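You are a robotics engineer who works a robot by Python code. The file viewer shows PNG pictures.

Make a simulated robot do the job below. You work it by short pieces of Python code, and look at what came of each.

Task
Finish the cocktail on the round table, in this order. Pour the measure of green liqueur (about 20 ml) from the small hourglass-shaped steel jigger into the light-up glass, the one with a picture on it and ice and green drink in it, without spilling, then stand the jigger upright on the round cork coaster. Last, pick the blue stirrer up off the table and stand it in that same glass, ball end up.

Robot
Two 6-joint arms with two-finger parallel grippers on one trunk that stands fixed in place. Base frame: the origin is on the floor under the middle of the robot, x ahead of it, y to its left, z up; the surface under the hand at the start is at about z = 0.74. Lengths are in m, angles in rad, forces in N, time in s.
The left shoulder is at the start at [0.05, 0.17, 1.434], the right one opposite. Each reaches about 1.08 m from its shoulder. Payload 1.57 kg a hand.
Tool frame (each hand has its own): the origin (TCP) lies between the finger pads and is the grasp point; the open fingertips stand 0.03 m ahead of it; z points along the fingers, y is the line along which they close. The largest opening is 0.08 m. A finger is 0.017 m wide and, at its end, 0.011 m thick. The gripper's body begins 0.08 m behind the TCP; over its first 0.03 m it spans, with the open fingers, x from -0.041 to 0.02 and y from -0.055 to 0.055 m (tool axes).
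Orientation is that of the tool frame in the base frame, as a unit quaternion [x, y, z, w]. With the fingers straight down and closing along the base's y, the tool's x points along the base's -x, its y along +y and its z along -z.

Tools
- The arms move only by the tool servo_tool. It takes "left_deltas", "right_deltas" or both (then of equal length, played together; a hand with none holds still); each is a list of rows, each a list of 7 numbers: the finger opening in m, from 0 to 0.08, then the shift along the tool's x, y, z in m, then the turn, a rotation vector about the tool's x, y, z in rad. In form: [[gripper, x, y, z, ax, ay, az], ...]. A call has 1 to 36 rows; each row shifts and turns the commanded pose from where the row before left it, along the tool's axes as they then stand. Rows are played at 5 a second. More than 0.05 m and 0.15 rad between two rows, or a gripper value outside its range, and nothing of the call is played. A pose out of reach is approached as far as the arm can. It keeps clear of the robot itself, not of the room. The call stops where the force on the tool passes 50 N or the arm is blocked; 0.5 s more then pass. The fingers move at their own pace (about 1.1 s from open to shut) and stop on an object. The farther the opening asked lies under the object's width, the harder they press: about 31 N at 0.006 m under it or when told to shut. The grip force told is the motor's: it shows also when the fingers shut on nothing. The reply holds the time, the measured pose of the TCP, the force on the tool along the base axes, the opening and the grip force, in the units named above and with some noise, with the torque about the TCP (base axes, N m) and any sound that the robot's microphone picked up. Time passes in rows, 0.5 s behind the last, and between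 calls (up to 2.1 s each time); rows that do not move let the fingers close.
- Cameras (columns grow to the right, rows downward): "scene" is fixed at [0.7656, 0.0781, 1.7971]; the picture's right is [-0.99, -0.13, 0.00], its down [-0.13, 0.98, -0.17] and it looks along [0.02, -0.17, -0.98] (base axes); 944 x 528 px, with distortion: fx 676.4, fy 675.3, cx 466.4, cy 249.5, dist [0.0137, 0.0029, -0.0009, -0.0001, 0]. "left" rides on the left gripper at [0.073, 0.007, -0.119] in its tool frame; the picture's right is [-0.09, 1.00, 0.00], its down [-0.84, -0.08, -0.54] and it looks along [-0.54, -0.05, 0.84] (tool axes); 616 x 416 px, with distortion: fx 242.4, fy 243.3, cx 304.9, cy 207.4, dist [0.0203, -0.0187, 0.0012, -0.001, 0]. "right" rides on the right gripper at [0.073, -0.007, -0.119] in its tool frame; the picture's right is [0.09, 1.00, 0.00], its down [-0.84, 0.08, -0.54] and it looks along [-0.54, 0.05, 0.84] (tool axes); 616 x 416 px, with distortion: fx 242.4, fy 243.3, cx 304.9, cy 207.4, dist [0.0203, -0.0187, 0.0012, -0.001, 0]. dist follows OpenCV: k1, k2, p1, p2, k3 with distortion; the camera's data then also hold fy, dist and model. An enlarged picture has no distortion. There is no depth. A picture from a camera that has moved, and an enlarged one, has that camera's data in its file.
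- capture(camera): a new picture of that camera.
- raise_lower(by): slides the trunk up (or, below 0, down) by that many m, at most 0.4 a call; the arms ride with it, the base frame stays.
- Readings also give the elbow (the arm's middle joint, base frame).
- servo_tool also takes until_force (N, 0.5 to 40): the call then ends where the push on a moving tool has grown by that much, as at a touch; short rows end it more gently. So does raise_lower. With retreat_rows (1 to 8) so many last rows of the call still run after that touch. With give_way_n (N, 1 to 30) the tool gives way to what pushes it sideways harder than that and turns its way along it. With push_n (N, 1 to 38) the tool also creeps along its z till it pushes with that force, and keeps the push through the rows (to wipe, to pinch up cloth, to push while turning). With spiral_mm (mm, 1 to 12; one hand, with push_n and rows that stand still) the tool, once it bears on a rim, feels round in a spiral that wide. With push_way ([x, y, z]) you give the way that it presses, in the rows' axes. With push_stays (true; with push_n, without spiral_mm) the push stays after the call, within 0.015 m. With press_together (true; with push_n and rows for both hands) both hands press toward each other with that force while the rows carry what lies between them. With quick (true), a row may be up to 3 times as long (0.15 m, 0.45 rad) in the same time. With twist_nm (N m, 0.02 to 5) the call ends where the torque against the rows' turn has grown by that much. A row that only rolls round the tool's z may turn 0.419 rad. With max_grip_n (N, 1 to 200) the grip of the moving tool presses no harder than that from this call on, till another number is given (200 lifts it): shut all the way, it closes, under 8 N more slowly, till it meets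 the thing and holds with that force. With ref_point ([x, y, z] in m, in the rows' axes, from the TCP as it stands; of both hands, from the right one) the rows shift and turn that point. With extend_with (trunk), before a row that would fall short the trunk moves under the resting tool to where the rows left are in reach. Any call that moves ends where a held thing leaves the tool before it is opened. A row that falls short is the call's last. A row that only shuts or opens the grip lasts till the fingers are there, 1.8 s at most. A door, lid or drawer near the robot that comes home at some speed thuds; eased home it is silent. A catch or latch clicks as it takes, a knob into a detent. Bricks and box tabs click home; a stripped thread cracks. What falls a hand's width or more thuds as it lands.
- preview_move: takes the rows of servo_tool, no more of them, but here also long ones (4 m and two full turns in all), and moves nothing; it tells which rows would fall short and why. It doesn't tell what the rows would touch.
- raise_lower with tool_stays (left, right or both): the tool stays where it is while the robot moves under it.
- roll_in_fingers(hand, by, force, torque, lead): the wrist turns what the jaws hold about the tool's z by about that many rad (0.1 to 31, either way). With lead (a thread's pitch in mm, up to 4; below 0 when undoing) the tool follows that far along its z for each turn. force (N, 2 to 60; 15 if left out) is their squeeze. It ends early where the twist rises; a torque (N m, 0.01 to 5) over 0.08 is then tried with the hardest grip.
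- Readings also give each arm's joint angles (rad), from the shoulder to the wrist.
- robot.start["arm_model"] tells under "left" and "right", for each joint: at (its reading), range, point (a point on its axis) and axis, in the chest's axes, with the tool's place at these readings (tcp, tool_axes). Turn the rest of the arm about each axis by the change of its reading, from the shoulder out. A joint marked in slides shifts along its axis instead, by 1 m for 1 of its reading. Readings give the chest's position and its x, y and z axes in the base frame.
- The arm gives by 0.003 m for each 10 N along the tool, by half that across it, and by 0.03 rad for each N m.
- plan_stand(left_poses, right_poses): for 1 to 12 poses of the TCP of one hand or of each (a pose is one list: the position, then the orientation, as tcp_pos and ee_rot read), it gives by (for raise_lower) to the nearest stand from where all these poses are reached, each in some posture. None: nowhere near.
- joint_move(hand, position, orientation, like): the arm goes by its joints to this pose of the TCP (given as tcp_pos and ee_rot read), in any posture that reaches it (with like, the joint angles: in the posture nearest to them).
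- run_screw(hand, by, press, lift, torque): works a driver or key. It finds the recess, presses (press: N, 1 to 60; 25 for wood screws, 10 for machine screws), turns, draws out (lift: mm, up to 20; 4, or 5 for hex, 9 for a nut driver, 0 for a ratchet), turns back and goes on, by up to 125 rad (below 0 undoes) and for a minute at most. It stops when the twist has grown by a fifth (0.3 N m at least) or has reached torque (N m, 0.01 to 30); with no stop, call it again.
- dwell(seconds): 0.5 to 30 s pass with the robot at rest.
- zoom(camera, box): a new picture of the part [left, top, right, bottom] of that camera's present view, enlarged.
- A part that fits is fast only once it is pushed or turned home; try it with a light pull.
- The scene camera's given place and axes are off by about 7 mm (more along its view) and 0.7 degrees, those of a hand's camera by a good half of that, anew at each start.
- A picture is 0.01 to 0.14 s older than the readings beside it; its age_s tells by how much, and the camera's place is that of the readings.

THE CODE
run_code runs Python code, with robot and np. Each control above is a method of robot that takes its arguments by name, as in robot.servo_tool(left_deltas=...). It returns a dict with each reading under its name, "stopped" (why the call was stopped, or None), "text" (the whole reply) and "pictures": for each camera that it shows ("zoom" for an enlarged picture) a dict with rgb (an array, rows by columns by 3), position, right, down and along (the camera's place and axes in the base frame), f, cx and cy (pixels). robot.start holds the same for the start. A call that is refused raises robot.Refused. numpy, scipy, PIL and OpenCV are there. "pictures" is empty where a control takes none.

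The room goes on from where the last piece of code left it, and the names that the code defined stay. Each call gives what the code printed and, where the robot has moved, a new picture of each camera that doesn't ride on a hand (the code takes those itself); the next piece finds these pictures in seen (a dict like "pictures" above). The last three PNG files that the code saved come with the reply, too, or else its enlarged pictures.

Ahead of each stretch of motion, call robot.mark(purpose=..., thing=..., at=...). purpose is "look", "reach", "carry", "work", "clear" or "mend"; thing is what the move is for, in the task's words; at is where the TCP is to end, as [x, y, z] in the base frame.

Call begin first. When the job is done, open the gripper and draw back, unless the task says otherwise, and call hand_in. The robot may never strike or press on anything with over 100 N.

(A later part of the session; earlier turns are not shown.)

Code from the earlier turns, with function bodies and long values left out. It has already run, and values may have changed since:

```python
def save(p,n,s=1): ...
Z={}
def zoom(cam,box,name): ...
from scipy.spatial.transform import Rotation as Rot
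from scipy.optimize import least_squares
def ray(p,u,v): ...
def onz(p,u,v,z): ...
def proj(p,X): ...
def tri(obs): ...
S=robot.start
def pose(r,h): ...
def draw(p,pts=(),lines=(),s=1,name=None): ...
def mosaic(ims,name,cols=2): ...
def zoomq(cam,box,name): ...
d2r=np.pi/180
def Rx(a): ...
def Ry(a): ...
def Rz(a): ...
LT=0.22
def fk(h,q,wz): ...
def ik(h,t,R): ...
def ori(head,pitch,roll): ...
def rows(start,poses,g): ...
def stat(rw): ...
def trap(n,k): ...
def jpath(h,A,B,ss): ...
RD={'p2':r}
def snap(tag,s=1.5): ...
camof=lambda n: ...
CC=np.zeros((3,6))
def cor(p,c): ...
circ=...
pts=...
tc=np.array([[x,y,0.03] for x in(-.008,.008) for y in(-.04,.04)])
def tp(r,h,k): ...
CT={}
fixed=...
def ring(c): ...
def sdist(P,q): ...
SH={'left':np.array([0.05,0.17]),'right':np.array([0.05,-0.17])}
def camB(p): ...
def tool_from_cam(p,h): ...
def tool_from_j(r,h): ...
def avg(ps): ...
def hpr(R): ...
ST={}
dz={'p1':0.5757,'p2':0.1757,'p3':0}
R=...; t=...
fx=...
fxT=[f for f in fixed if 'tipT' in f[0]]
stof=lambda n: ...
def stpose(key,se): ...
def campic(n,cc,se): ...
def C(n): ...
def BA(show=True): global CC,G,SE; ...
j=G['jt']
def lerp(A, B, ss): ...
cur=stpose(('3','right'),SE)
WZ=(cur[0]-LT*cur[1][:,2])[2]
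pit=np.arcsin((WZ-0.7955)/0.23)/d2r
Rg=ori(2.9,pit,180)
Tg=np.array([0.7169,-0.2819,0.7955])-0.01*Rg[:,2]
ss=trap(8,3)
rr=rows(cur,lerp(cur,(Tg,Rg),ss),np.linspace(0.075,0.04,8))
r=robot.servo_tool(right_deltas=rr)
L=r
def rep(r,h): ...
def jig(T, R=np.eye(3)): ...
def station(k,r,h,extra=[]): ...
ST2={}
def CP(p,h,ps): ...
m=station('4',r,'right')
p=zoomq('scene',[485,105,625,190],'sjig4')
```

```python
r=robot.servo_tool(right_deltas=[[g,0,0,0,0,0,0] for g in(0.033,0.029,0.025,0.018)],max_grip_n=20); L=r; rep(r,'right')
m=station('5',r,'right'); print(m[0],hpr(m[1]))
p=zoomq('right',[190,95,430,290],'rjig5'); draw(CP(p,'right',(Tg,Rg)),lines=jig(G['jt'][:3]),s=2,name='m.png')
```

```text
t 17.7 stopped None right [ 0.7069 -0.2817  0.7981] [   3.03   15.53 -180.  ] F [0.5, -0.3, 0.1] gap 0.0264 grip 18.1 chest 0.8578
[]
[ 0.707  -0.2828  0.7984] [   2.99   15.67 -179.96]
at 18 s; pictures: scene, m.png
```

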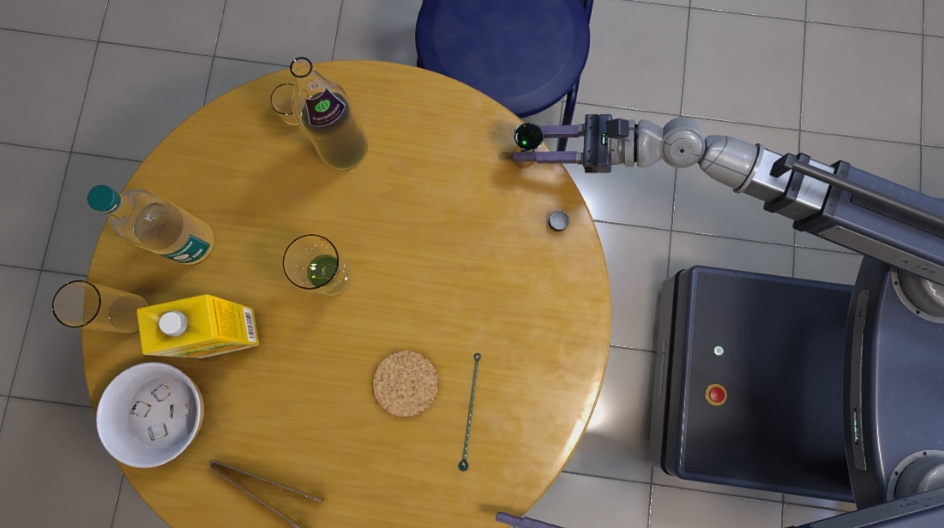

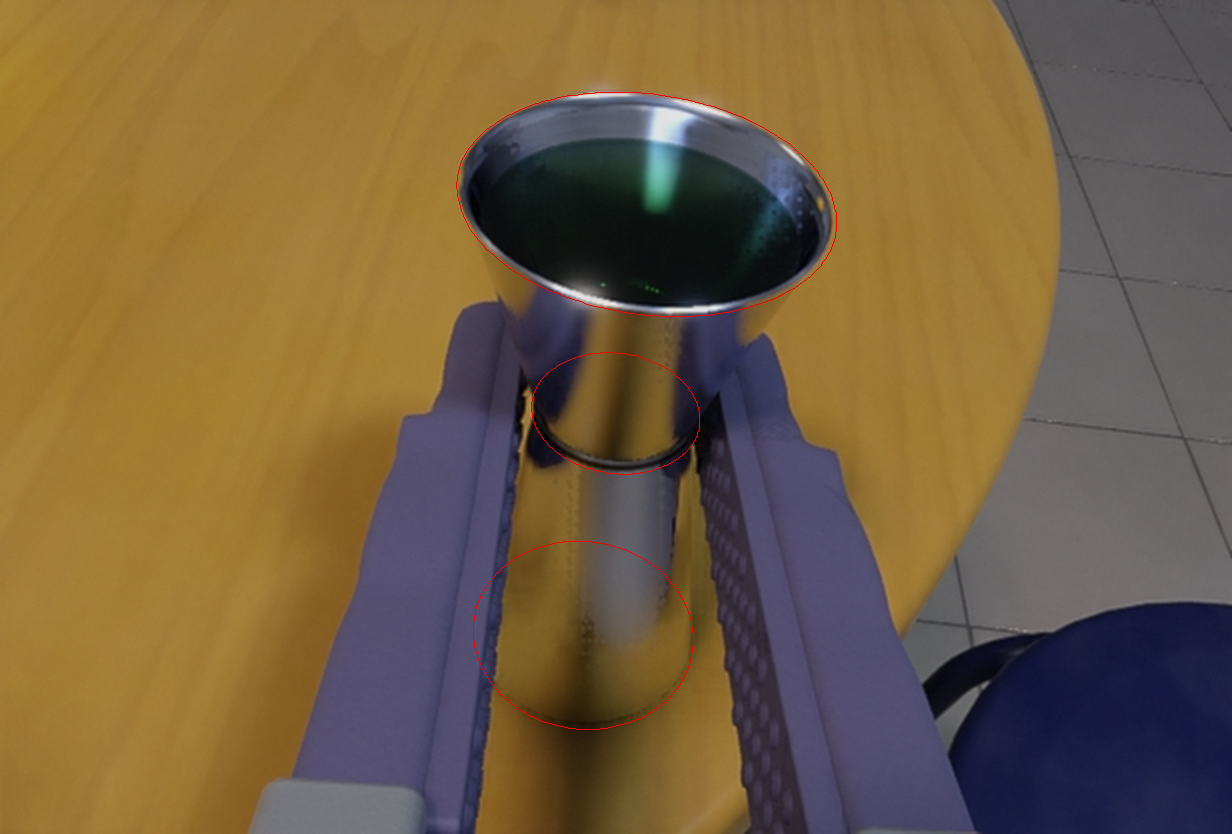

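```python
JT=Rg.T@(G['jt'][:3]+[0,0,0.0002]-Tg); JR=Rg.T.copy()   # jigger in the tool frame
def model(JT,JR):
    zs=np.linspace(0,-.0935,48); rad=np.interp(-zs,[0,.0362,.0935],[.022,.012,.0202])
    J=np.concatenate([ring([0,0,z,q])[::4] for z,q in zip(zs,rad)])@JR.T+JT
    F=np.array([[x,s*y,z] for s in(-1,1) for z in np.linspace(-.08,.03,56) for x in np.linspace(-.01,.01,5) for y in(.0132,.019,.0245 if z>0 else .029)])
    Bd=np.array([[x,y,z] for x in np.linspace(-.041,.02,8) for y in np.linspace(-.055,.055,12) for z in(-.08,-.095,-.11)])
    return J,F,Bd
MJ,MF,MB=model(JT,JR); GC=G['gr'][:3]
def gdist(P):
    rr_=np.hypot(P[:,0]-GC[0],P[:,1]-GC[1]); dz_=np.maximum(P[:,2]-GC[2]-0.001,0); dr=np.maximum(np.abs(rr_-0.0373)-0.0017,0)
    return np.hypot(dr,dz_).min()
def pourpose(head,pitch,phi,d,wz):
    R=ori(head,pitch,180-phi); a=R@JR[:,2]; u=np.r_[a[:2],0]
    u=u+0.05*np.array([-np.sin(head*d2r),np.cos(head*d2r),0])*max(0,1-phi/12); u/=np.linalg.norm(u)
    psi=np.arccos(np.clip(a[2],-1,1)); lip=R@JT+0.022*(u*np.cos(psi)-np.array([0,0,np.sin(psi)]))
    t=np.r_[GC[:2]-d*u[:2]-lip[:2],wz+LT*R[2,2]]
    return (t,R),psi/d2r,t+lip
WP=WZ+0.131
dfun=lambda f:np.interp(f,[0,8,14,20,28,60,90,130],[.045,.0305,.023,.018,.016,.014,.011,.010])
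pfun=lambda f:pit-np.interp(f,[0,50,120],[0,0,2.2])
for f in[0,4,8,11,14,17,20,25,30,40,50,60,70,80,90,100,110,115]:
    (t,R),psi,lip=pourpose(16,pfun(f),f,dfun(f),WP)
    print(f,round(psi,1),'lip',lip-GC,'clear',np.round([gdist(M@R.T+t) for M in(MJ,MF,MB)],4),ik('right',t,R)[0])
P0=pourpose(16,pit,0,dfun(0),WP)[0]
robot.mark(purpose='carry',thing='steel jigger',at=P0[0].tolist())
r=robot.raise_lower(by=0.131); L=r; rep(r,'right')
cur=(Tg+[0,0,0.131],Rg)
m=station('6',r,'right'); print(m[0],hpr(m[1]))
p=zoomq('right',[190,95,430,290],'rjig6'); draw(CP(p,'right',cur),lines=jig(cur[0]+cur[1]@JT),s=2,name='m.png')
```

```text
0 0.0 lip [ 0.0124 -0.0433  0.075 ] clear [0.0078 0.0206 0.0626] [-0.001   0.7496  0.7727  0.3911  2.3297]
4 3.8 lip [ 0.0106 -0.0362  0.0734] clear [0.0069 0.0182 0.062 ] [0.0051 0.7487 0.7619 0.3868 2.2715]
8 7.7 lip [ 0.0089 -0.0292  0.0717] clear [0.0059 0.0164 0.0614] [0.0115 0.748  0.7505 0.3825 2.214 ]
11 10.6 lip [ 0.008  -0.0255  0.0703] clear [0.0058 0.0152 0.0608] [0.0142 0.7479 0.7455 0.3806 2.167 ]
14 13.5 lip [ 0.0071 -0.0219  0.0688] clear [0.0055 0.0141 0.0604] [0.017  0.7477 0.7404 0.3787 2.1201]
17 16.3 lip [ 0.0064 -0.0195  0.0672] clear [0.0062 0.0131 0.0603] [0.0182 0.7478 0.7381 0.3779 2.0703]
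20 19.2 lip [ 0.0058 -0.017   0.0656] clear [0.0069 0.0121 0.0599] [0.0196 0.7479 0.7355 0.377  2.0207]
25 24.0 lip [ 0.0056 -0.0158  0.0626] clear [0.0105 0.0105 0.0596] [0.0184 0.7489 0.7377 0.3778 1.9311]
30 28.8 lip [ 0.0055 -0.0149  0.0595] clear [0.0141 0.0094 0.0592] [0.0171 0.7499 0.7401 0.3786 1.8412]
40 38.4 lip [ 0.0056 -0.0142  0.0528] clear [0.0207 0.0109 0.0584] [0.0143 0.7522 0.7454 0.3806 1.661 ]
50 48.0 lip [ 0.0058 -0.0134  0.0457] clear [0.0249 0.0134 0.0568] [0.013  0.7543 0.7477 0.3814 1.484 ]
60 57.6 lip [ 0.006  -0.0127  0.0394] clear [0.028  0.0153 0.0547] [0.0134 0.7559 0.7575 0.3773 1.3005]
70 67.1 lip [ 0.0059 -0.0116  0.0331] clear [0.0285 0.0149 0.0534] [0.0158 0.7569 0.7637 0.3718 1.1208]
80 76.6 lip [ 0.0058 -0.0105  0.027 ] clear [0.0268 0.0142 0.0532] [0.0198 0.7573 0.7673 0.3652 0.944 ]
90 86.1 lip [ 0.0057 -0.0094  0.0213] clear [0.0248 0.0137 0.0539] [0.0252 0.757  0.7681 0.3577 0.77  ]
100 95.4 lip [ 0.006  -0.0089  0.0161] clear [0.023  0.0139 0.0543] [0.031  0.7566 0.7681 0.3498 0.5969]
110 104.7 lip [ 0.0063 -0.0084  0.0117] clear [0.0219 0.0143 0.0549] [0.038  0.7556 0.7658 0.3411 0.4263]
115 109.3 lip [ 0.0065 -0.0081  0.0098] clear [0.0216 0.0147 0.0552] [0.0418 0.7549 0.7638 0.3365 0.3418]
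t 19.7 stopped None right [ 0.7078 -0.2804  0.9293] [  2.86  15.53 179.98] F [-0.7, -0.8, -1.4] gap 0.0263 grip 17.9 chest 0.9887
[]
[ 0.7076 -0.282   0.9294] [   2.96   15.71 -179.99]
at 20 s; pictures: scene, m.png
```

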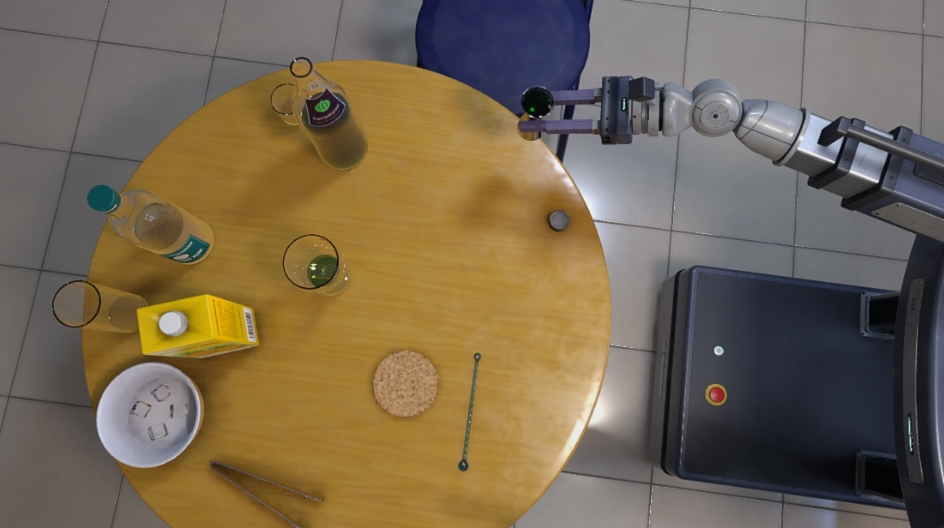

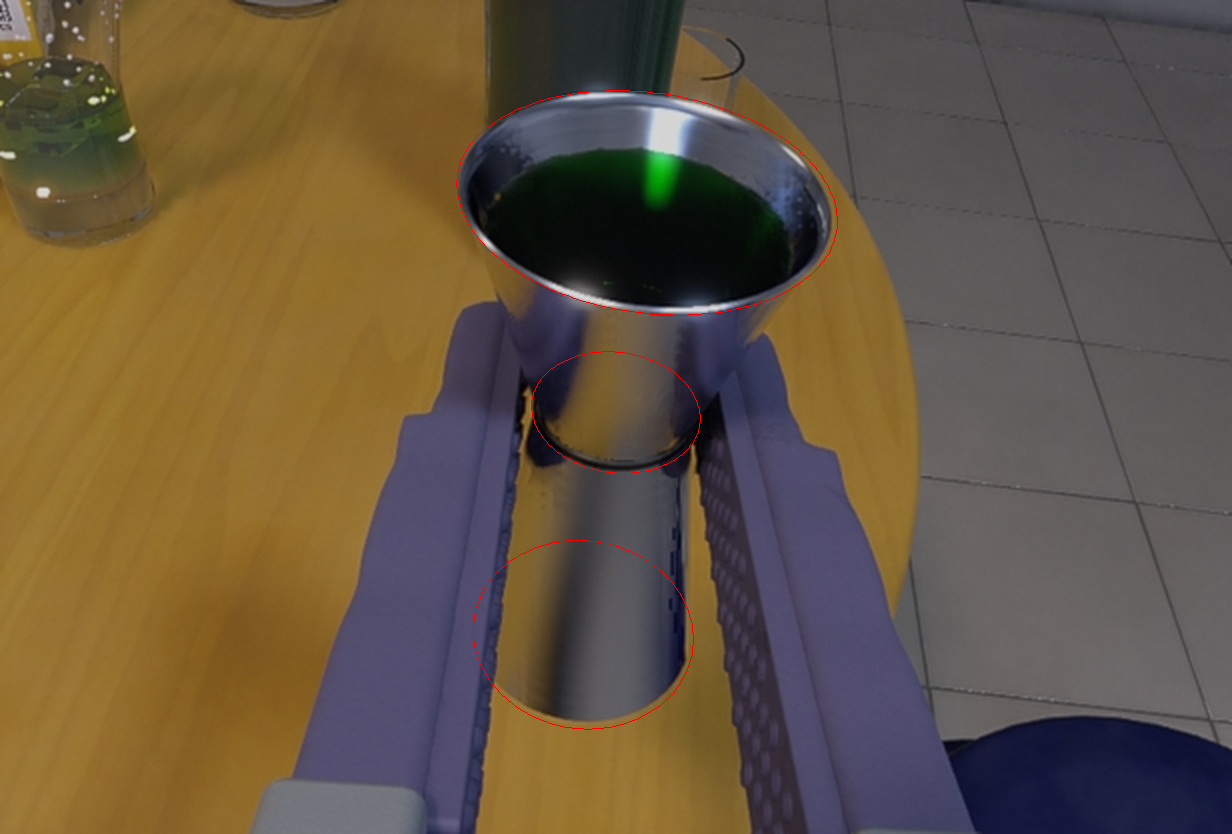

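```python
p=zoomq('scene',[450,75,630,185],'sjig6'); draw(p,name='b.png')
p=zoomq('right',[265,100,368,170],'rtmp'); draw(p,name='c.png')
```

```text
at 20 s; pictures: b.png, c.png
```

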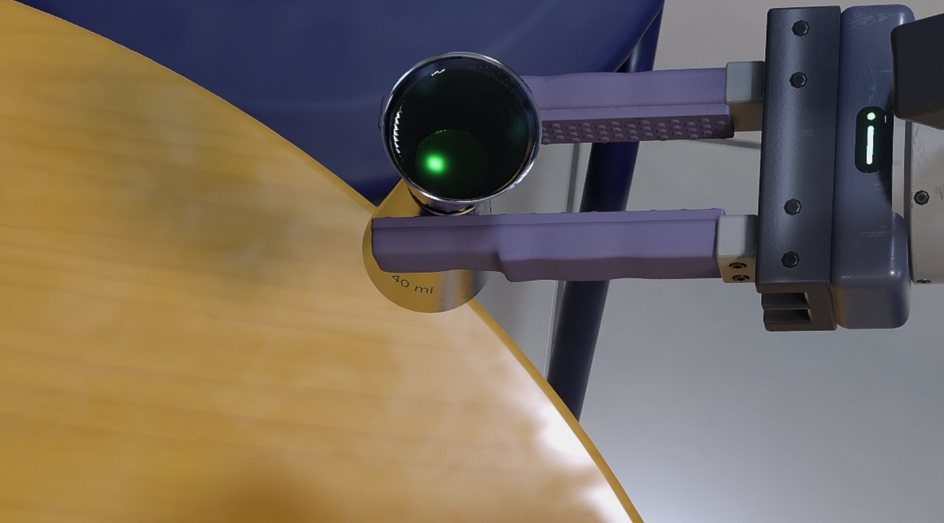

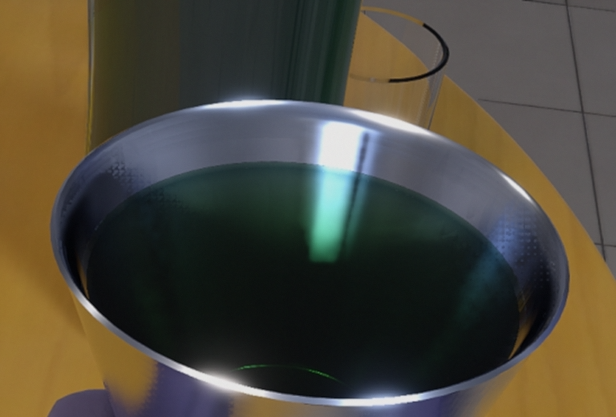

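```python
ss=trap(25,11); pp=lerp(cur,P0,ss); rr=rows(cur,pp,0.018); print(stat(rr))
print(min(gdist(M@R.T+t) for t,R in pp for M in(MJ,MF,MB)))
tx=robot.preview_move(right_deltas=rr)['text']; print(tx); assert 'every row' in tx
r=robot.servo_tool(right_deltas=rr); L=r; rep(r,'right'); cur=pp[-1]; print(cur[0],hpr(cur[1]))
m=station('7',r,'right'); print(m[0],hpr(m[1]))
LP=stpose(('3','left'),SE); LP=(LP[0]+[0,0,0.131],LP[1])
def look3(tag,cur,ov=True):
    ln=jig(cur[0]+cur[1]@JT,cur[1]@JR)+[ring(G['gr'])] if ov else []
    p=zoomq('right',[130,85,430,300],'rj'+tag); draw(CP(p,'right',cur),lines=ln,s=2,name='m.png')
    p=zoomq('scene',[230,185,410,310],'sj'+tag); draw(C('sj'+tag),lines=ln,name='b.png')
    p=zoomq('left',[25,35,245,195],'lj'+tag); draw(CP(p,'left',LP),lines=ln,s=2).rotate(180).save('c.png')
look3('7',cur)
```

```text
(25, np.float64(0.0244), np.float64(0.0163))
0.007842298628066936
every row is in reach
t 25.4 stopped None right [ 1.0027 -0.1121  0.9296] [  15.69   15.46 -179.75] F [-0.3, 0.2, -1.6] gap 0.0263 grip 17.5 chest 0.9887
[]
[ 1.003  -0.1124  0.9292] [ 16.    15.84 180.  ]
[ 1.0032 -0.1124  0.9299] [  15.76   15.49 -179.8 ]
at 25 s; pictures: scene, m.png, b.png, c.png
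```

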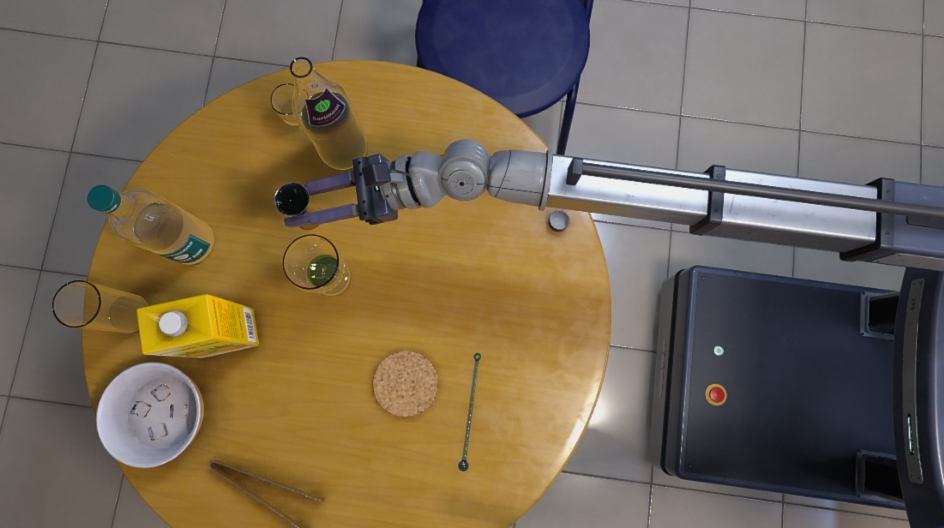

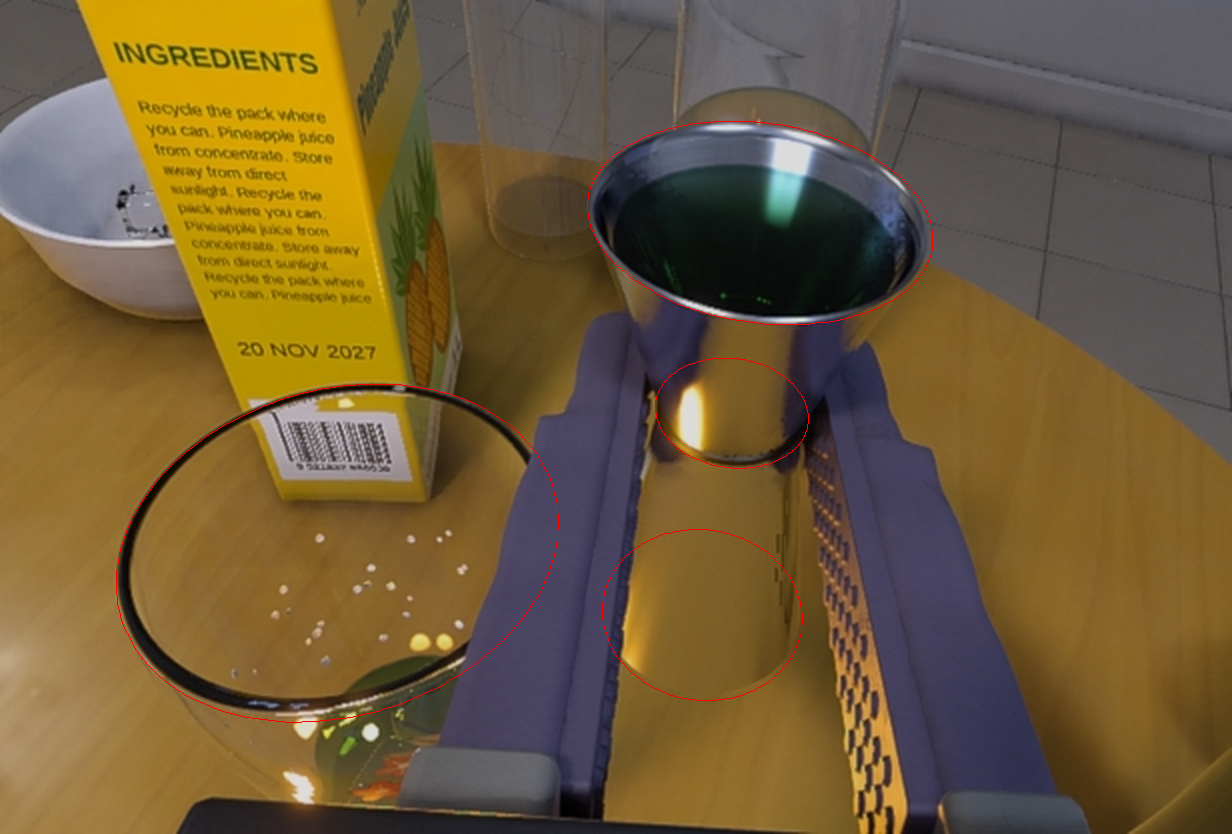

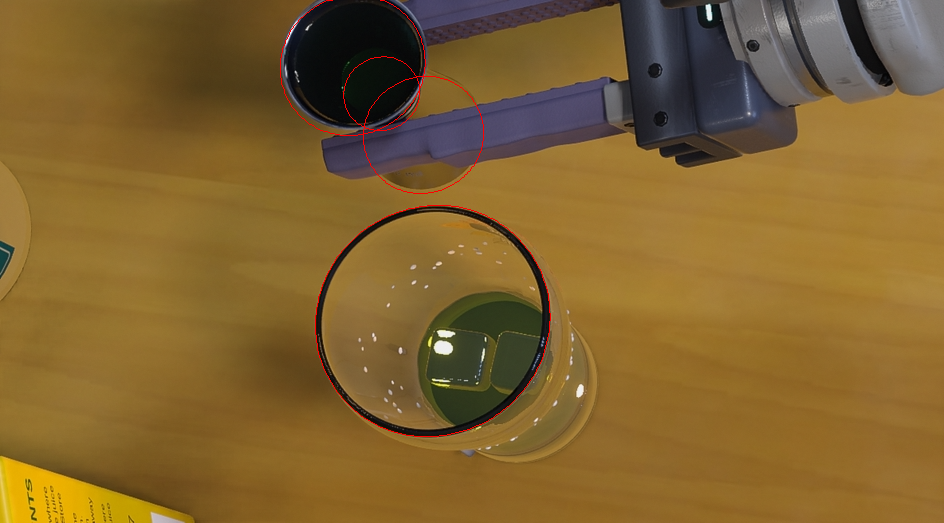

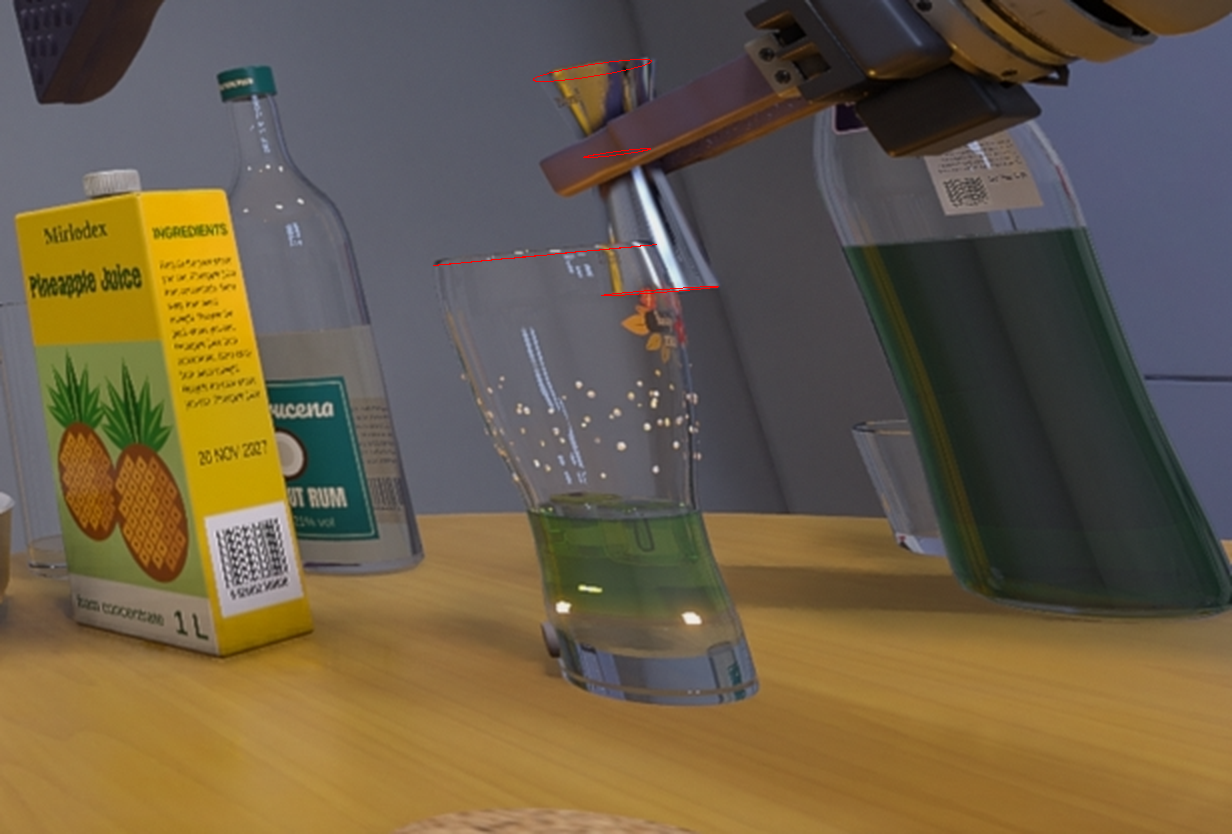

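```python
from scipy.interpolate import PchipInterpolator as PI
dfun=PI([0,8,14,20,28,40,90,130],[.045,.030,.0222,.0165,.012,.0105,.010,.010])
fs=list(np.r_[1.5,4.5,np.arange(8,79,3.5),83,89,95,101,106,109,110])
pp=[pourpose(16,pfun(f),f,float(dfun(f)),WP)[0] for f in fs]; pp+= [pp[-1]]*(36-len(pp))
print(len(fs),np.round([[gdist(M@R.T+t) for t,R in pp[:30]] for M in(MJ,MF)],4))
rr=rows(cur,pp,0.018); print(stat(rr))
tx=robot.preview_move(right_deltas=rr)['text']; print(tx); assert 'every row' in tx
robot.mark(purpose='work',thing='pour green liqueur from the jigger into the light-up glass',at=pp[-1][0].tolist())
r=robot.servo_tool(right_deltas=rr); L=r; rep(r,'right'); cur=pp[-1]; print(cur[0],hpr(cur[1]))
look3('8',cur,False)
```

```text
30 [[0.007  0.0058 0.0054 0.0048 0.0047 0.005  0.0061 0.0073 0.0094 0.0118 0.014  0.0162 0.0183 0.0201 0.0216 0.0232 0.0245 0.0256 0.0265 0.0273 0.0278 0.0277
  0.0273 0.0264 0.0252 0.0241 0.0231 0.0225 0.0222 0.0221]
 [0.0195 0.0178 0.0164 0.015  0.0138 0.0126 0.0114 0.0103 0.0093 0.0084 0.0078 0.008  0.0087 0.0097 0.0108 0.0118 0.0128 0.0133 0.0137 0.0138 0.0137 0.0135
  0.0134 0.0133 0.0133 0.0134 0.0136 0.0138 0.014  0.0141]]
(36, np.float64(0.004), np.float64(0.1048))
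every row is in reach
t 33.3 stopped None right [ 1.0103 -0.0813  0.9362] [16.02 13.57 70.19] F [1.0, -0.2, -0.2] gap 0.0262 grip 17.6 chest 0.9887
[]
[ 1.01   -0.082   0.9362] [16.   13.95 70.  ]
at 34 s; pictures: scene, m.png, b.png, c.png
```

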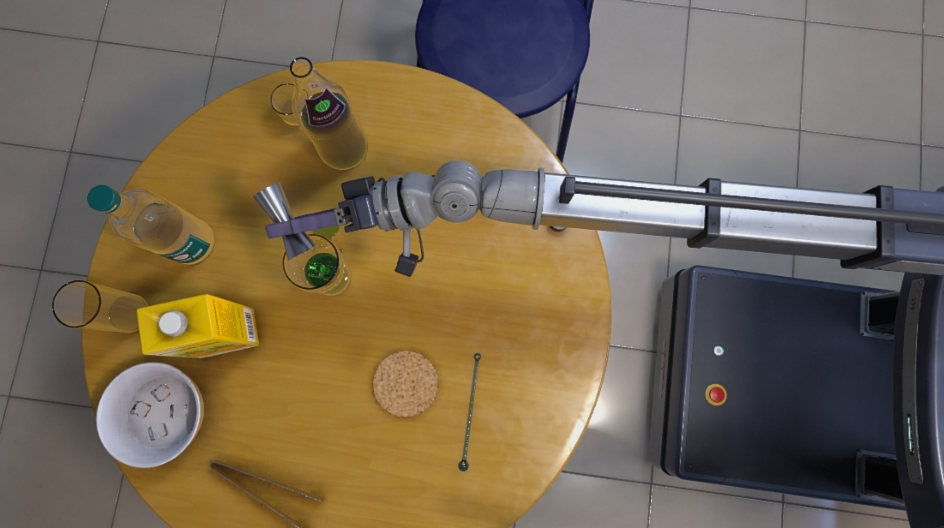

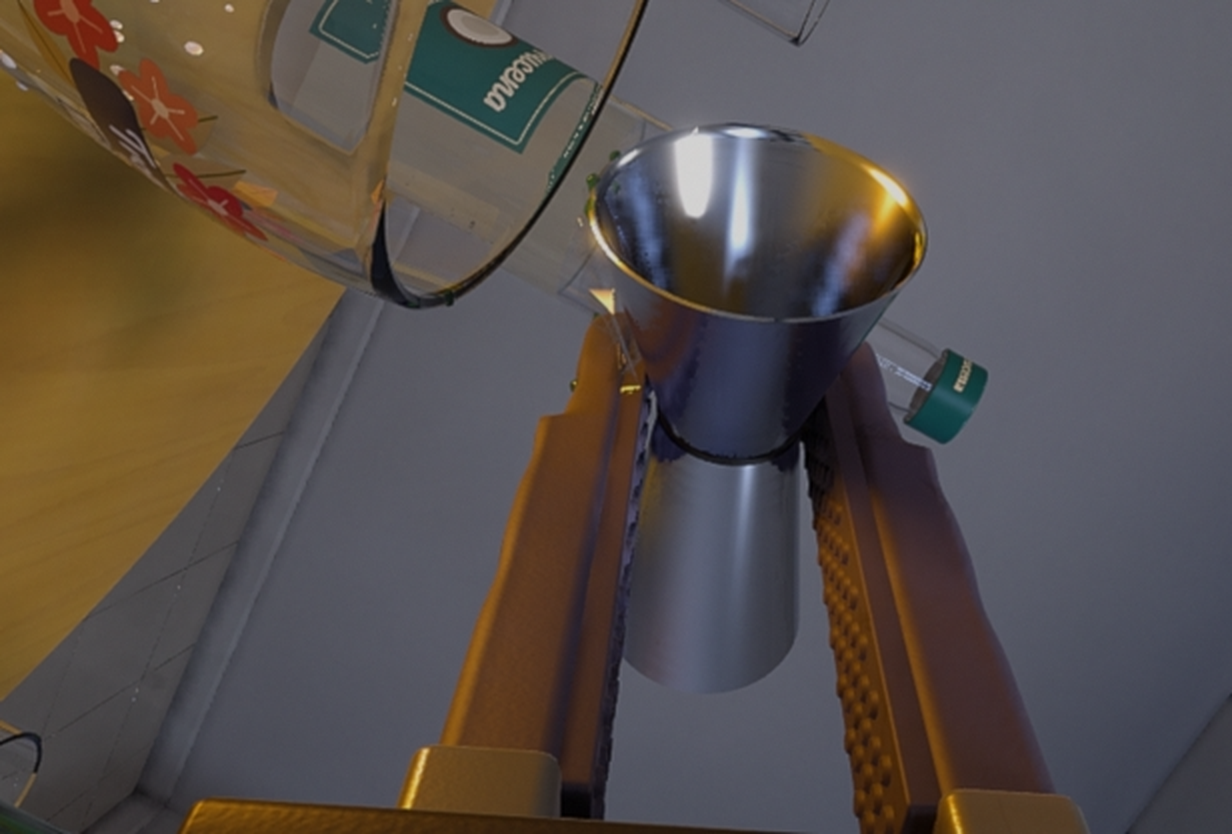

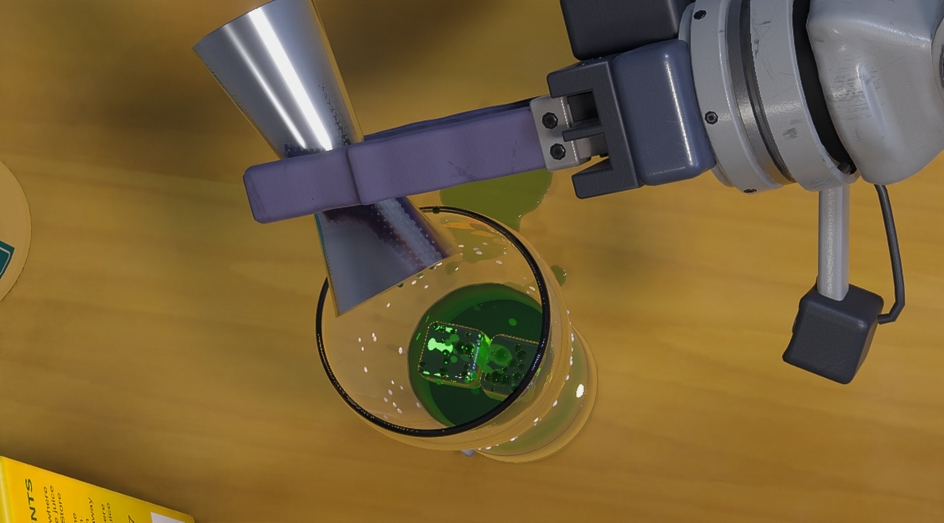

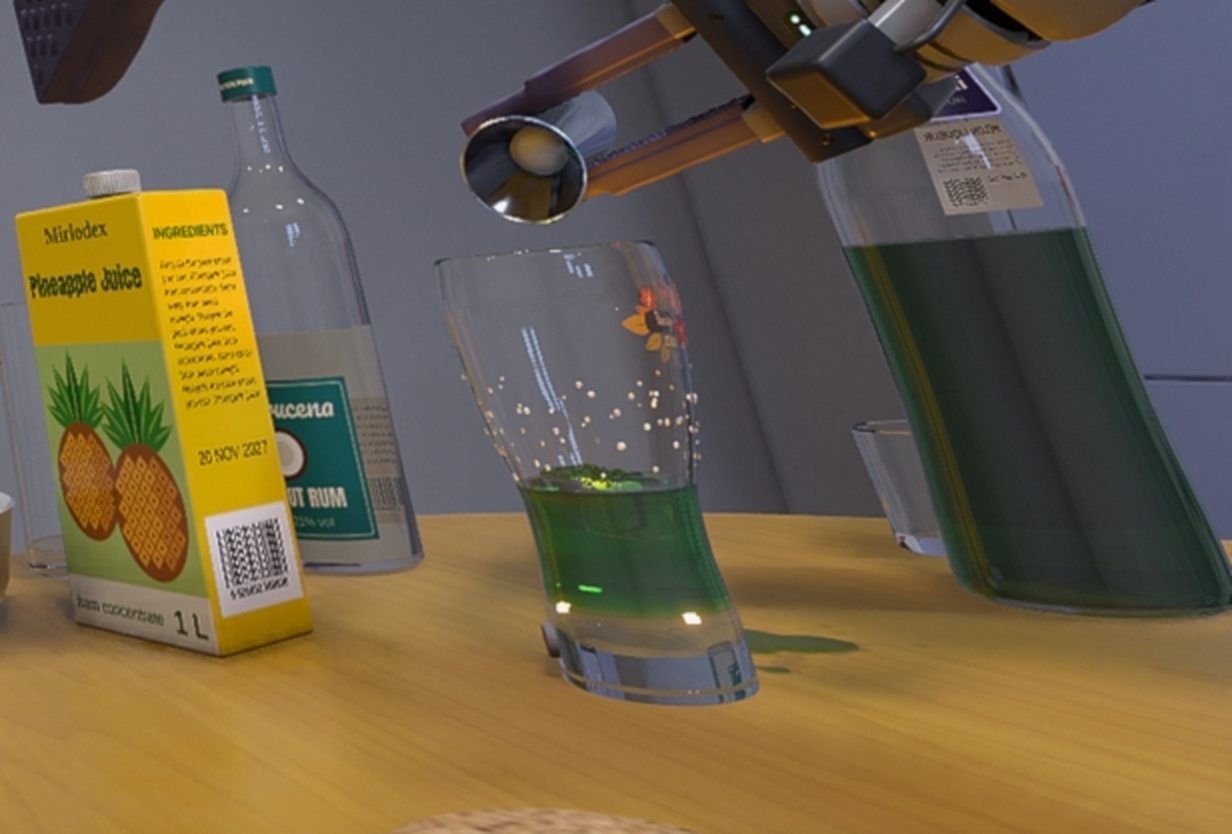

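```python
def sm(x): x=np.clip(x,0,1); return x*x*(3-2*x)
Rc=ori(30,pit+0.3,180-0.2)   # allow for the small lag seen in the readings
Rc_true=ori(30,pit,180)
base=Rc_true@(JT+JR@[0,0,-.0935]); Tc=np.r_[G['co'][:2]-base[:2],WP+LT*Rc_true[2,2]]
Wa=cur[0]-LT*cur[1][:,2]; Wb=Tc-LT*Rc_true[:,2]
n=26; pp=[]
fr=np.r_[110*(1-trap(17,3)),np.zeros(n-17)]; ss=np.r_[np.zeros(3),trap(n-3,8)]
C1=Wa+[-0.01,-0.055,0]; C2=Wa+[-0.135,-0.04,0]
for f,s in zip(fr,ss):
    W=(1-s)**3*Wa+3*s*(1-s)**2*C1+3*s*s*(1-s)*C2+s**3*Wb
    R=ori(16+14*sm((s-.55)/.45),pfun(f)+.3*s,180-f-.2*s); pp.append((W+LT*R[:,2],R))
for (t,R),f in zip(pp,fr): print(t,round(f),np.round([gdist(M@R.T+t) for M in(MJ,MF,MB)],4),ik('right',t,R)[0])
rr=rows(cur,pp,0.018); print(stat(rr)); print(robot.preview_move(right_deltas=rr)['text'])
```

```text
[ 1.0099 -0.082   0.9362] 109 [0.0223 0.014  0.0547] [0.0385 0.7553 0.7641 0.3409 0.4372]
[ 1.0098 -0.0821  0.9357] 106 [0.0235 0.013  0.0536] [0.0385 0.7553 0.7595 0.3425 0.5101]
[ 1.0096 -0.0821  0.9348] 98 [0.0253 0.0116 0.0519] [0.0385 0.7553 0.751  0.3453 0.646 ]
[ 1.0094 -0.0823  0.9339] 90 [0.0266 0.0109 0.0505] [0.0384 0.7553 0.7424 0.3485 0.7912]
[ 1.009  -0.0833  0.933 ] 82 [0.0254 0.0111 0.0498] [0.0372 0.755  0.7361 0.3524 0.934 ]
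[ 1.0081 -0.0857  0.9321] 75 [0.0238 0.011  0.0506] [0.0341 0.7544 0.7335 0.3576 1.0727]
[ 1.0065 -0.0898  0.9311] 67 [0.0227 0.0105 0.0532] [0.0288 0.7528 0.7351 0.3644 1.2068]
[ 1.0033 -0.0953  0.9302] 59 [0.0222 0.0102 0.058 ] [0.0218 0.7498 0.7399 0.3724 1.3374]
[ 0.9979 -0.1013  0.9292] 51 [0.0223 0.0097 0.0647] [0.014  0.7445 0.7457 0.3809 1.4669]
[ 0.9901 -0.1065  0.929 ] 43 [0.0228 0.0097 0.0735] [0.007  0.7367 0.7566 0.3863 1.5919]
[ 0.98   -0.11    0.9289] 35 [0.0226 0.0094 0.0834] [0.0024 0.7266 0.7642 0.3897 1.7205]
[ 0.9684 -0.111   0.9289] 28 [0.0216 0.0103 0.0939] [0.001  0.715  0.7659 0.3909 1.8554]
[ 0.9558 -0.1093  0.9288] 20 [0.02   0.0125 0.1047] [0.0034 0.7025 0.7611 0.3895 1.9974]
[ 0.9426 -0.1049  0.9287] 12 [0.0186 0.0159 0.1157] [0.0099 0.6894 0.7487 0.3853 2.1475]
[ 0.9293 -0.0975  0.9286] 4 [0.017  0.0211 0.126 ] [0.0211 0.6762 0.7275 0.378  2.298 ]
[ 0.9157 -0.0852  0.9286] 1 [0.0193 0.0281 0.1354] [0.0374 0.6634 0.7117 0.373  2.3832]
[ 0.9013 -0.0648  0.9285] 0 [0.026  0.0344 0.1429] [0.0593 0.6517 0.7309 0.3802 2.3715]
[ 0.8866 -0.0381  0.9284] 0 [0.0398 0.0399 0.1463] [0.0872 0.6417 0.7661 0.394  2.3331]
[ 0.8725 -0.007   0.9283] 0 [0.0611 0.0556 0.1463] [0.121  0.6342 0.7981 0.408  2.298 ]
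[0.8609 0.0242 0.9283] 0 [0.0854 0.0782 0.1486] [0.1577 0.6301 0.8131 0.4153 2.2813]
[0.8531 0.0517 0.9282] 0 [0.1076 0.1005 0.153 ] [0.1927 0.6292 0.8074 0.4131 2.2873]
[0.8488 0.073  0.9282] 0 [0.1246 0.118  0.1577] [0.2218 0.6304 0.7867 0.4042 2.3097]
[0.847  0.0872 0.9281] 0 [0.1357 0.1295 0.1614] [0.2424 0.6323 0.7619 0.3942 2.3364]
[0.8464 0.0949 0.9281] 0 [0.1416 0.1357 0.1636] [0.2541 0.6338 0.7436 0.3872 2.3561]
[0.8463 0.0979 0.9281] 0 [0.1439 0.138  0.1645] [0.2586 0.6344 0.7357 0.3843 2.3647]
[0.8463 0.0982 0.9281] 0 [0.1441 0.1383 0.1646] [0.2591 0.6344 0.7347 0.384  2.3657]
(26, np.float64(0.0341), np.float64(0.1372))
every row is in reach
at 34 s; pictures: scene
```

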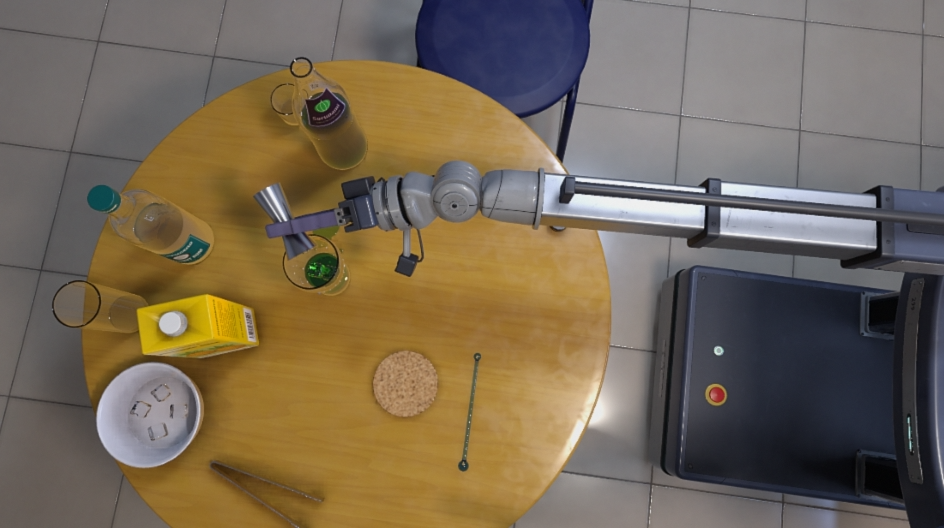

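```python
robot.mark(purpose='carry',thing='steel jigger to the cork coaster',at=(Tc-[0,0,0.127]).tolist())
r=robot.servo_tool(right_deltas=rr); L=r; rep(r,'right'); cur=pp[-1]; assert not r['stopped']
r=robot.raise_lower(by=-0.117); L=r; rep(r,'right')
cur=(cur[0]-[0,0,.117],cur[1]); LP=(LP[0]-[0,0,.117],LP[1])
m=station('9',r,'right'); print(m[0],hpr(m[1]),'base',m[0]+m[1]@(JT+JR@[0,0,-.0935]),m[1]@JR[:,2])
ln=jig(m[0]+m[1]@JT,m[1]@JR)+[ring(G['co'])]
p=zoomq('right',[160,85,460,300],'rj9'); draw(CP(p,'right',m),lines=ln,s=2,name='m.png')
p=zoomq('scene',[260,195,410,305],'sj9'); draw(p,name='b.png')
p=zoomq('left',[70,110,250,232],'lj9'); draw(CP(p,'left',LP),s=2).rotate(180).save('c.png')
```

```text
t 39.8 stopped None right [0.8452 0.0989 0.9286] [  30.3    15.81 -179.93] F [0.5, 0.0, -0.5] gap 0.0262 grip 17.1 chest 0.9887
[]
t 41.8 stopped None right [0.846  0.0995 0.8119] [  30.29   15.88 -179.91] F [-0.7, 0.0, -0.9] gap 0.0262 grip 17.5 chest 0.8724
[]
[0.8464 0.0978 0.8124] [  30.18   15.83 -179.88] base [0.8546 0.1027 0.7556] [ 0.0008 -0.0019  1.    ]
at 42 s; pictures: scene, m.png, b.png, c.png
```

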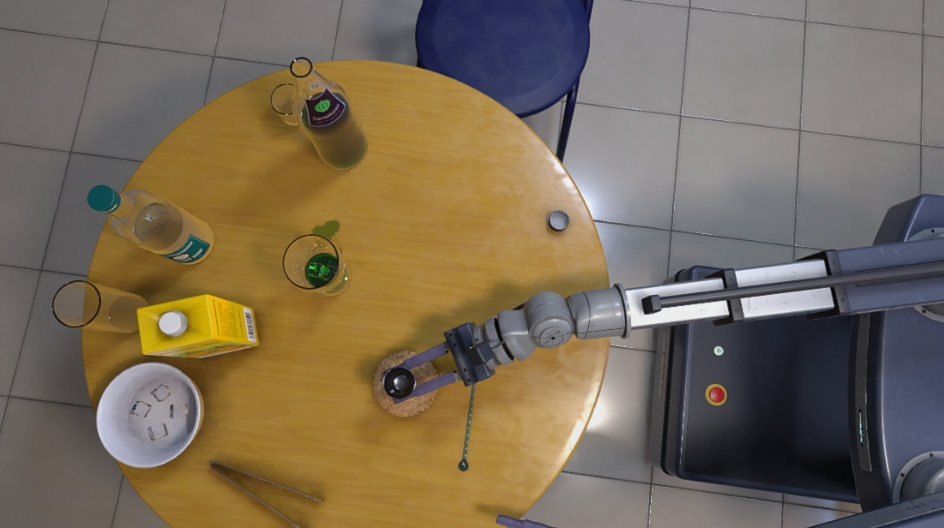

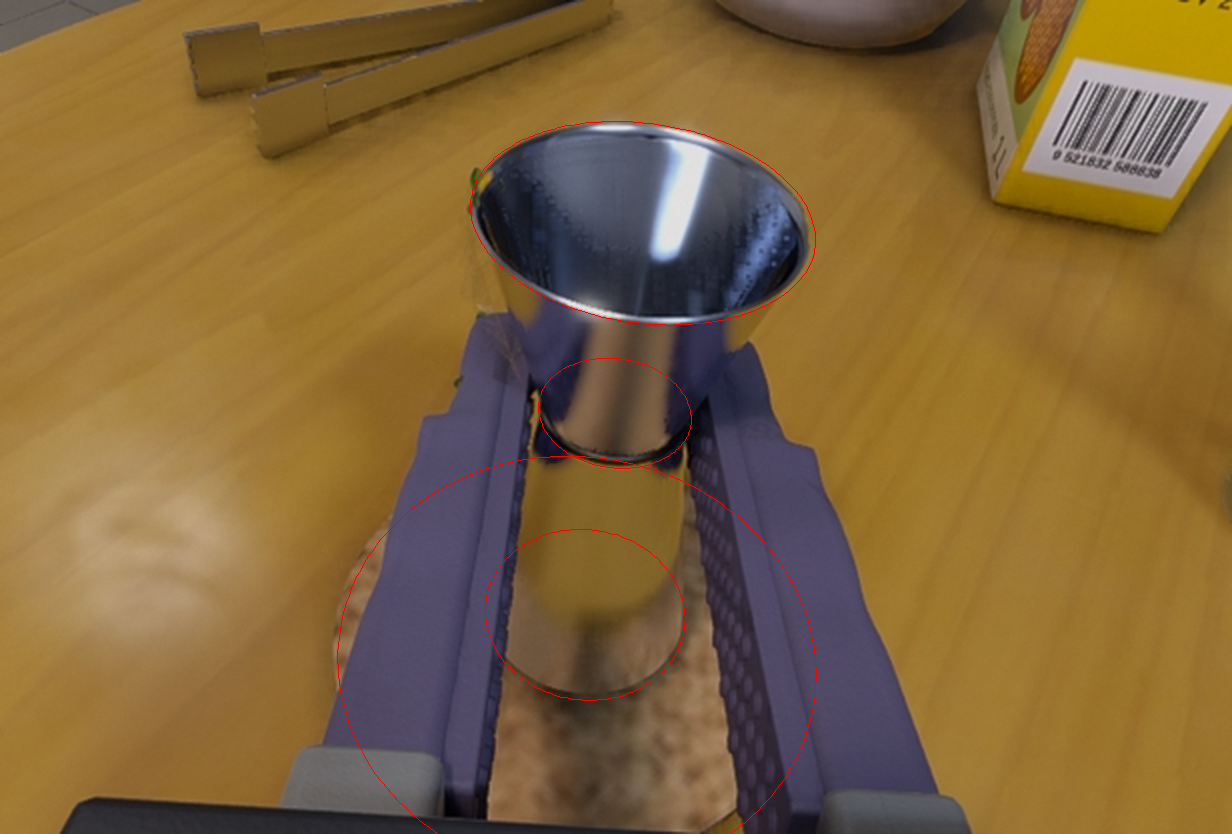

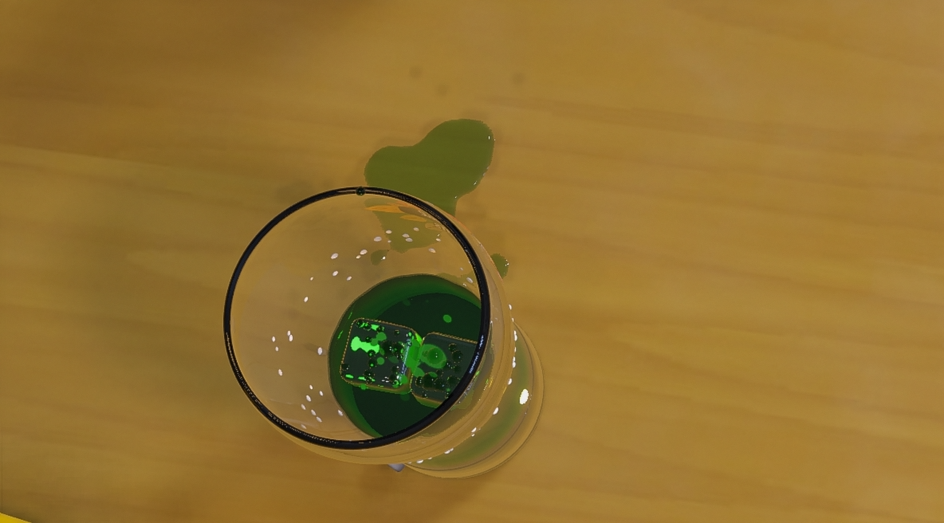

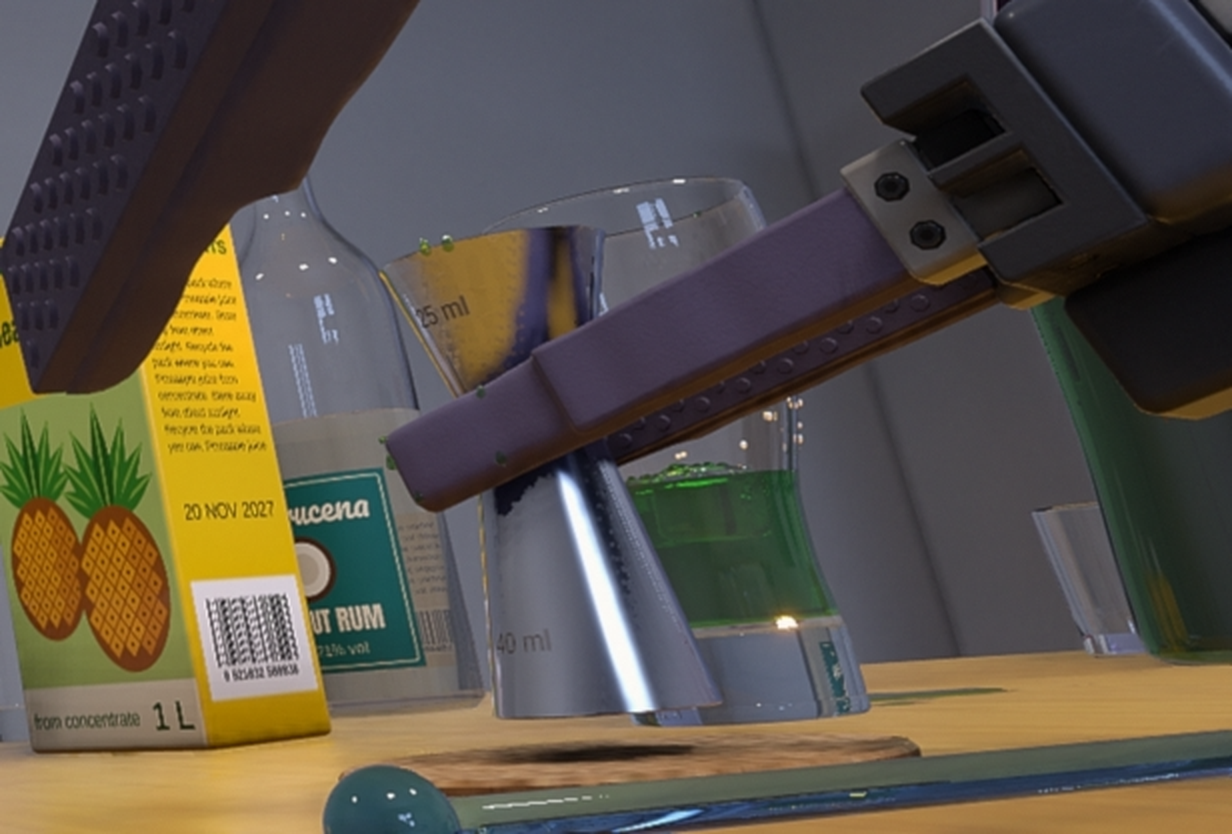

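```python
tr0=L['trunk travel left (down, up)']
r=robot.raise_lower(by=-0.0112,until_force=2.5); L=r; rep(r,'right'); print(tr0,r['trunk travel left (down, up)'],r['right_wrist_torque'])
m=station('10',r,'right'); print(m[0],hpr(m[1]),'base',m[0]+m[1]@(JT+JR@[0,0,-.0935]),m[1]@JR[:,2])
p=zoomq('left',[70,110,250,232],'lj10'); draw(p,s=2).rotate(180).save('c.png')
```

```text
t 43.1 stopped the force on the tool changed by as much as was asked; the commanded pose is now the measured one right [0.8454 0.0988 0.8031] [  30.29   15.88 -179.91] F [0.0, 0.9, -0.2] gap 0.0261 grip 16.3 chest 0.8637
['stopped: the force on the tool changed by as much as was asked; the commanded pose is now the measured one']
[-0.378, 0.592] [-0.37, 0.6] [-0.02, 0.03, 0.04]
[0.8458 0.0983 0.8038] [  30.2    15.82 -179.91] base [0.854  0.1032 0.747 ] [ 0.0005 -0.0015  1.    ]
at 43 s; pictures: scene, c.png
```

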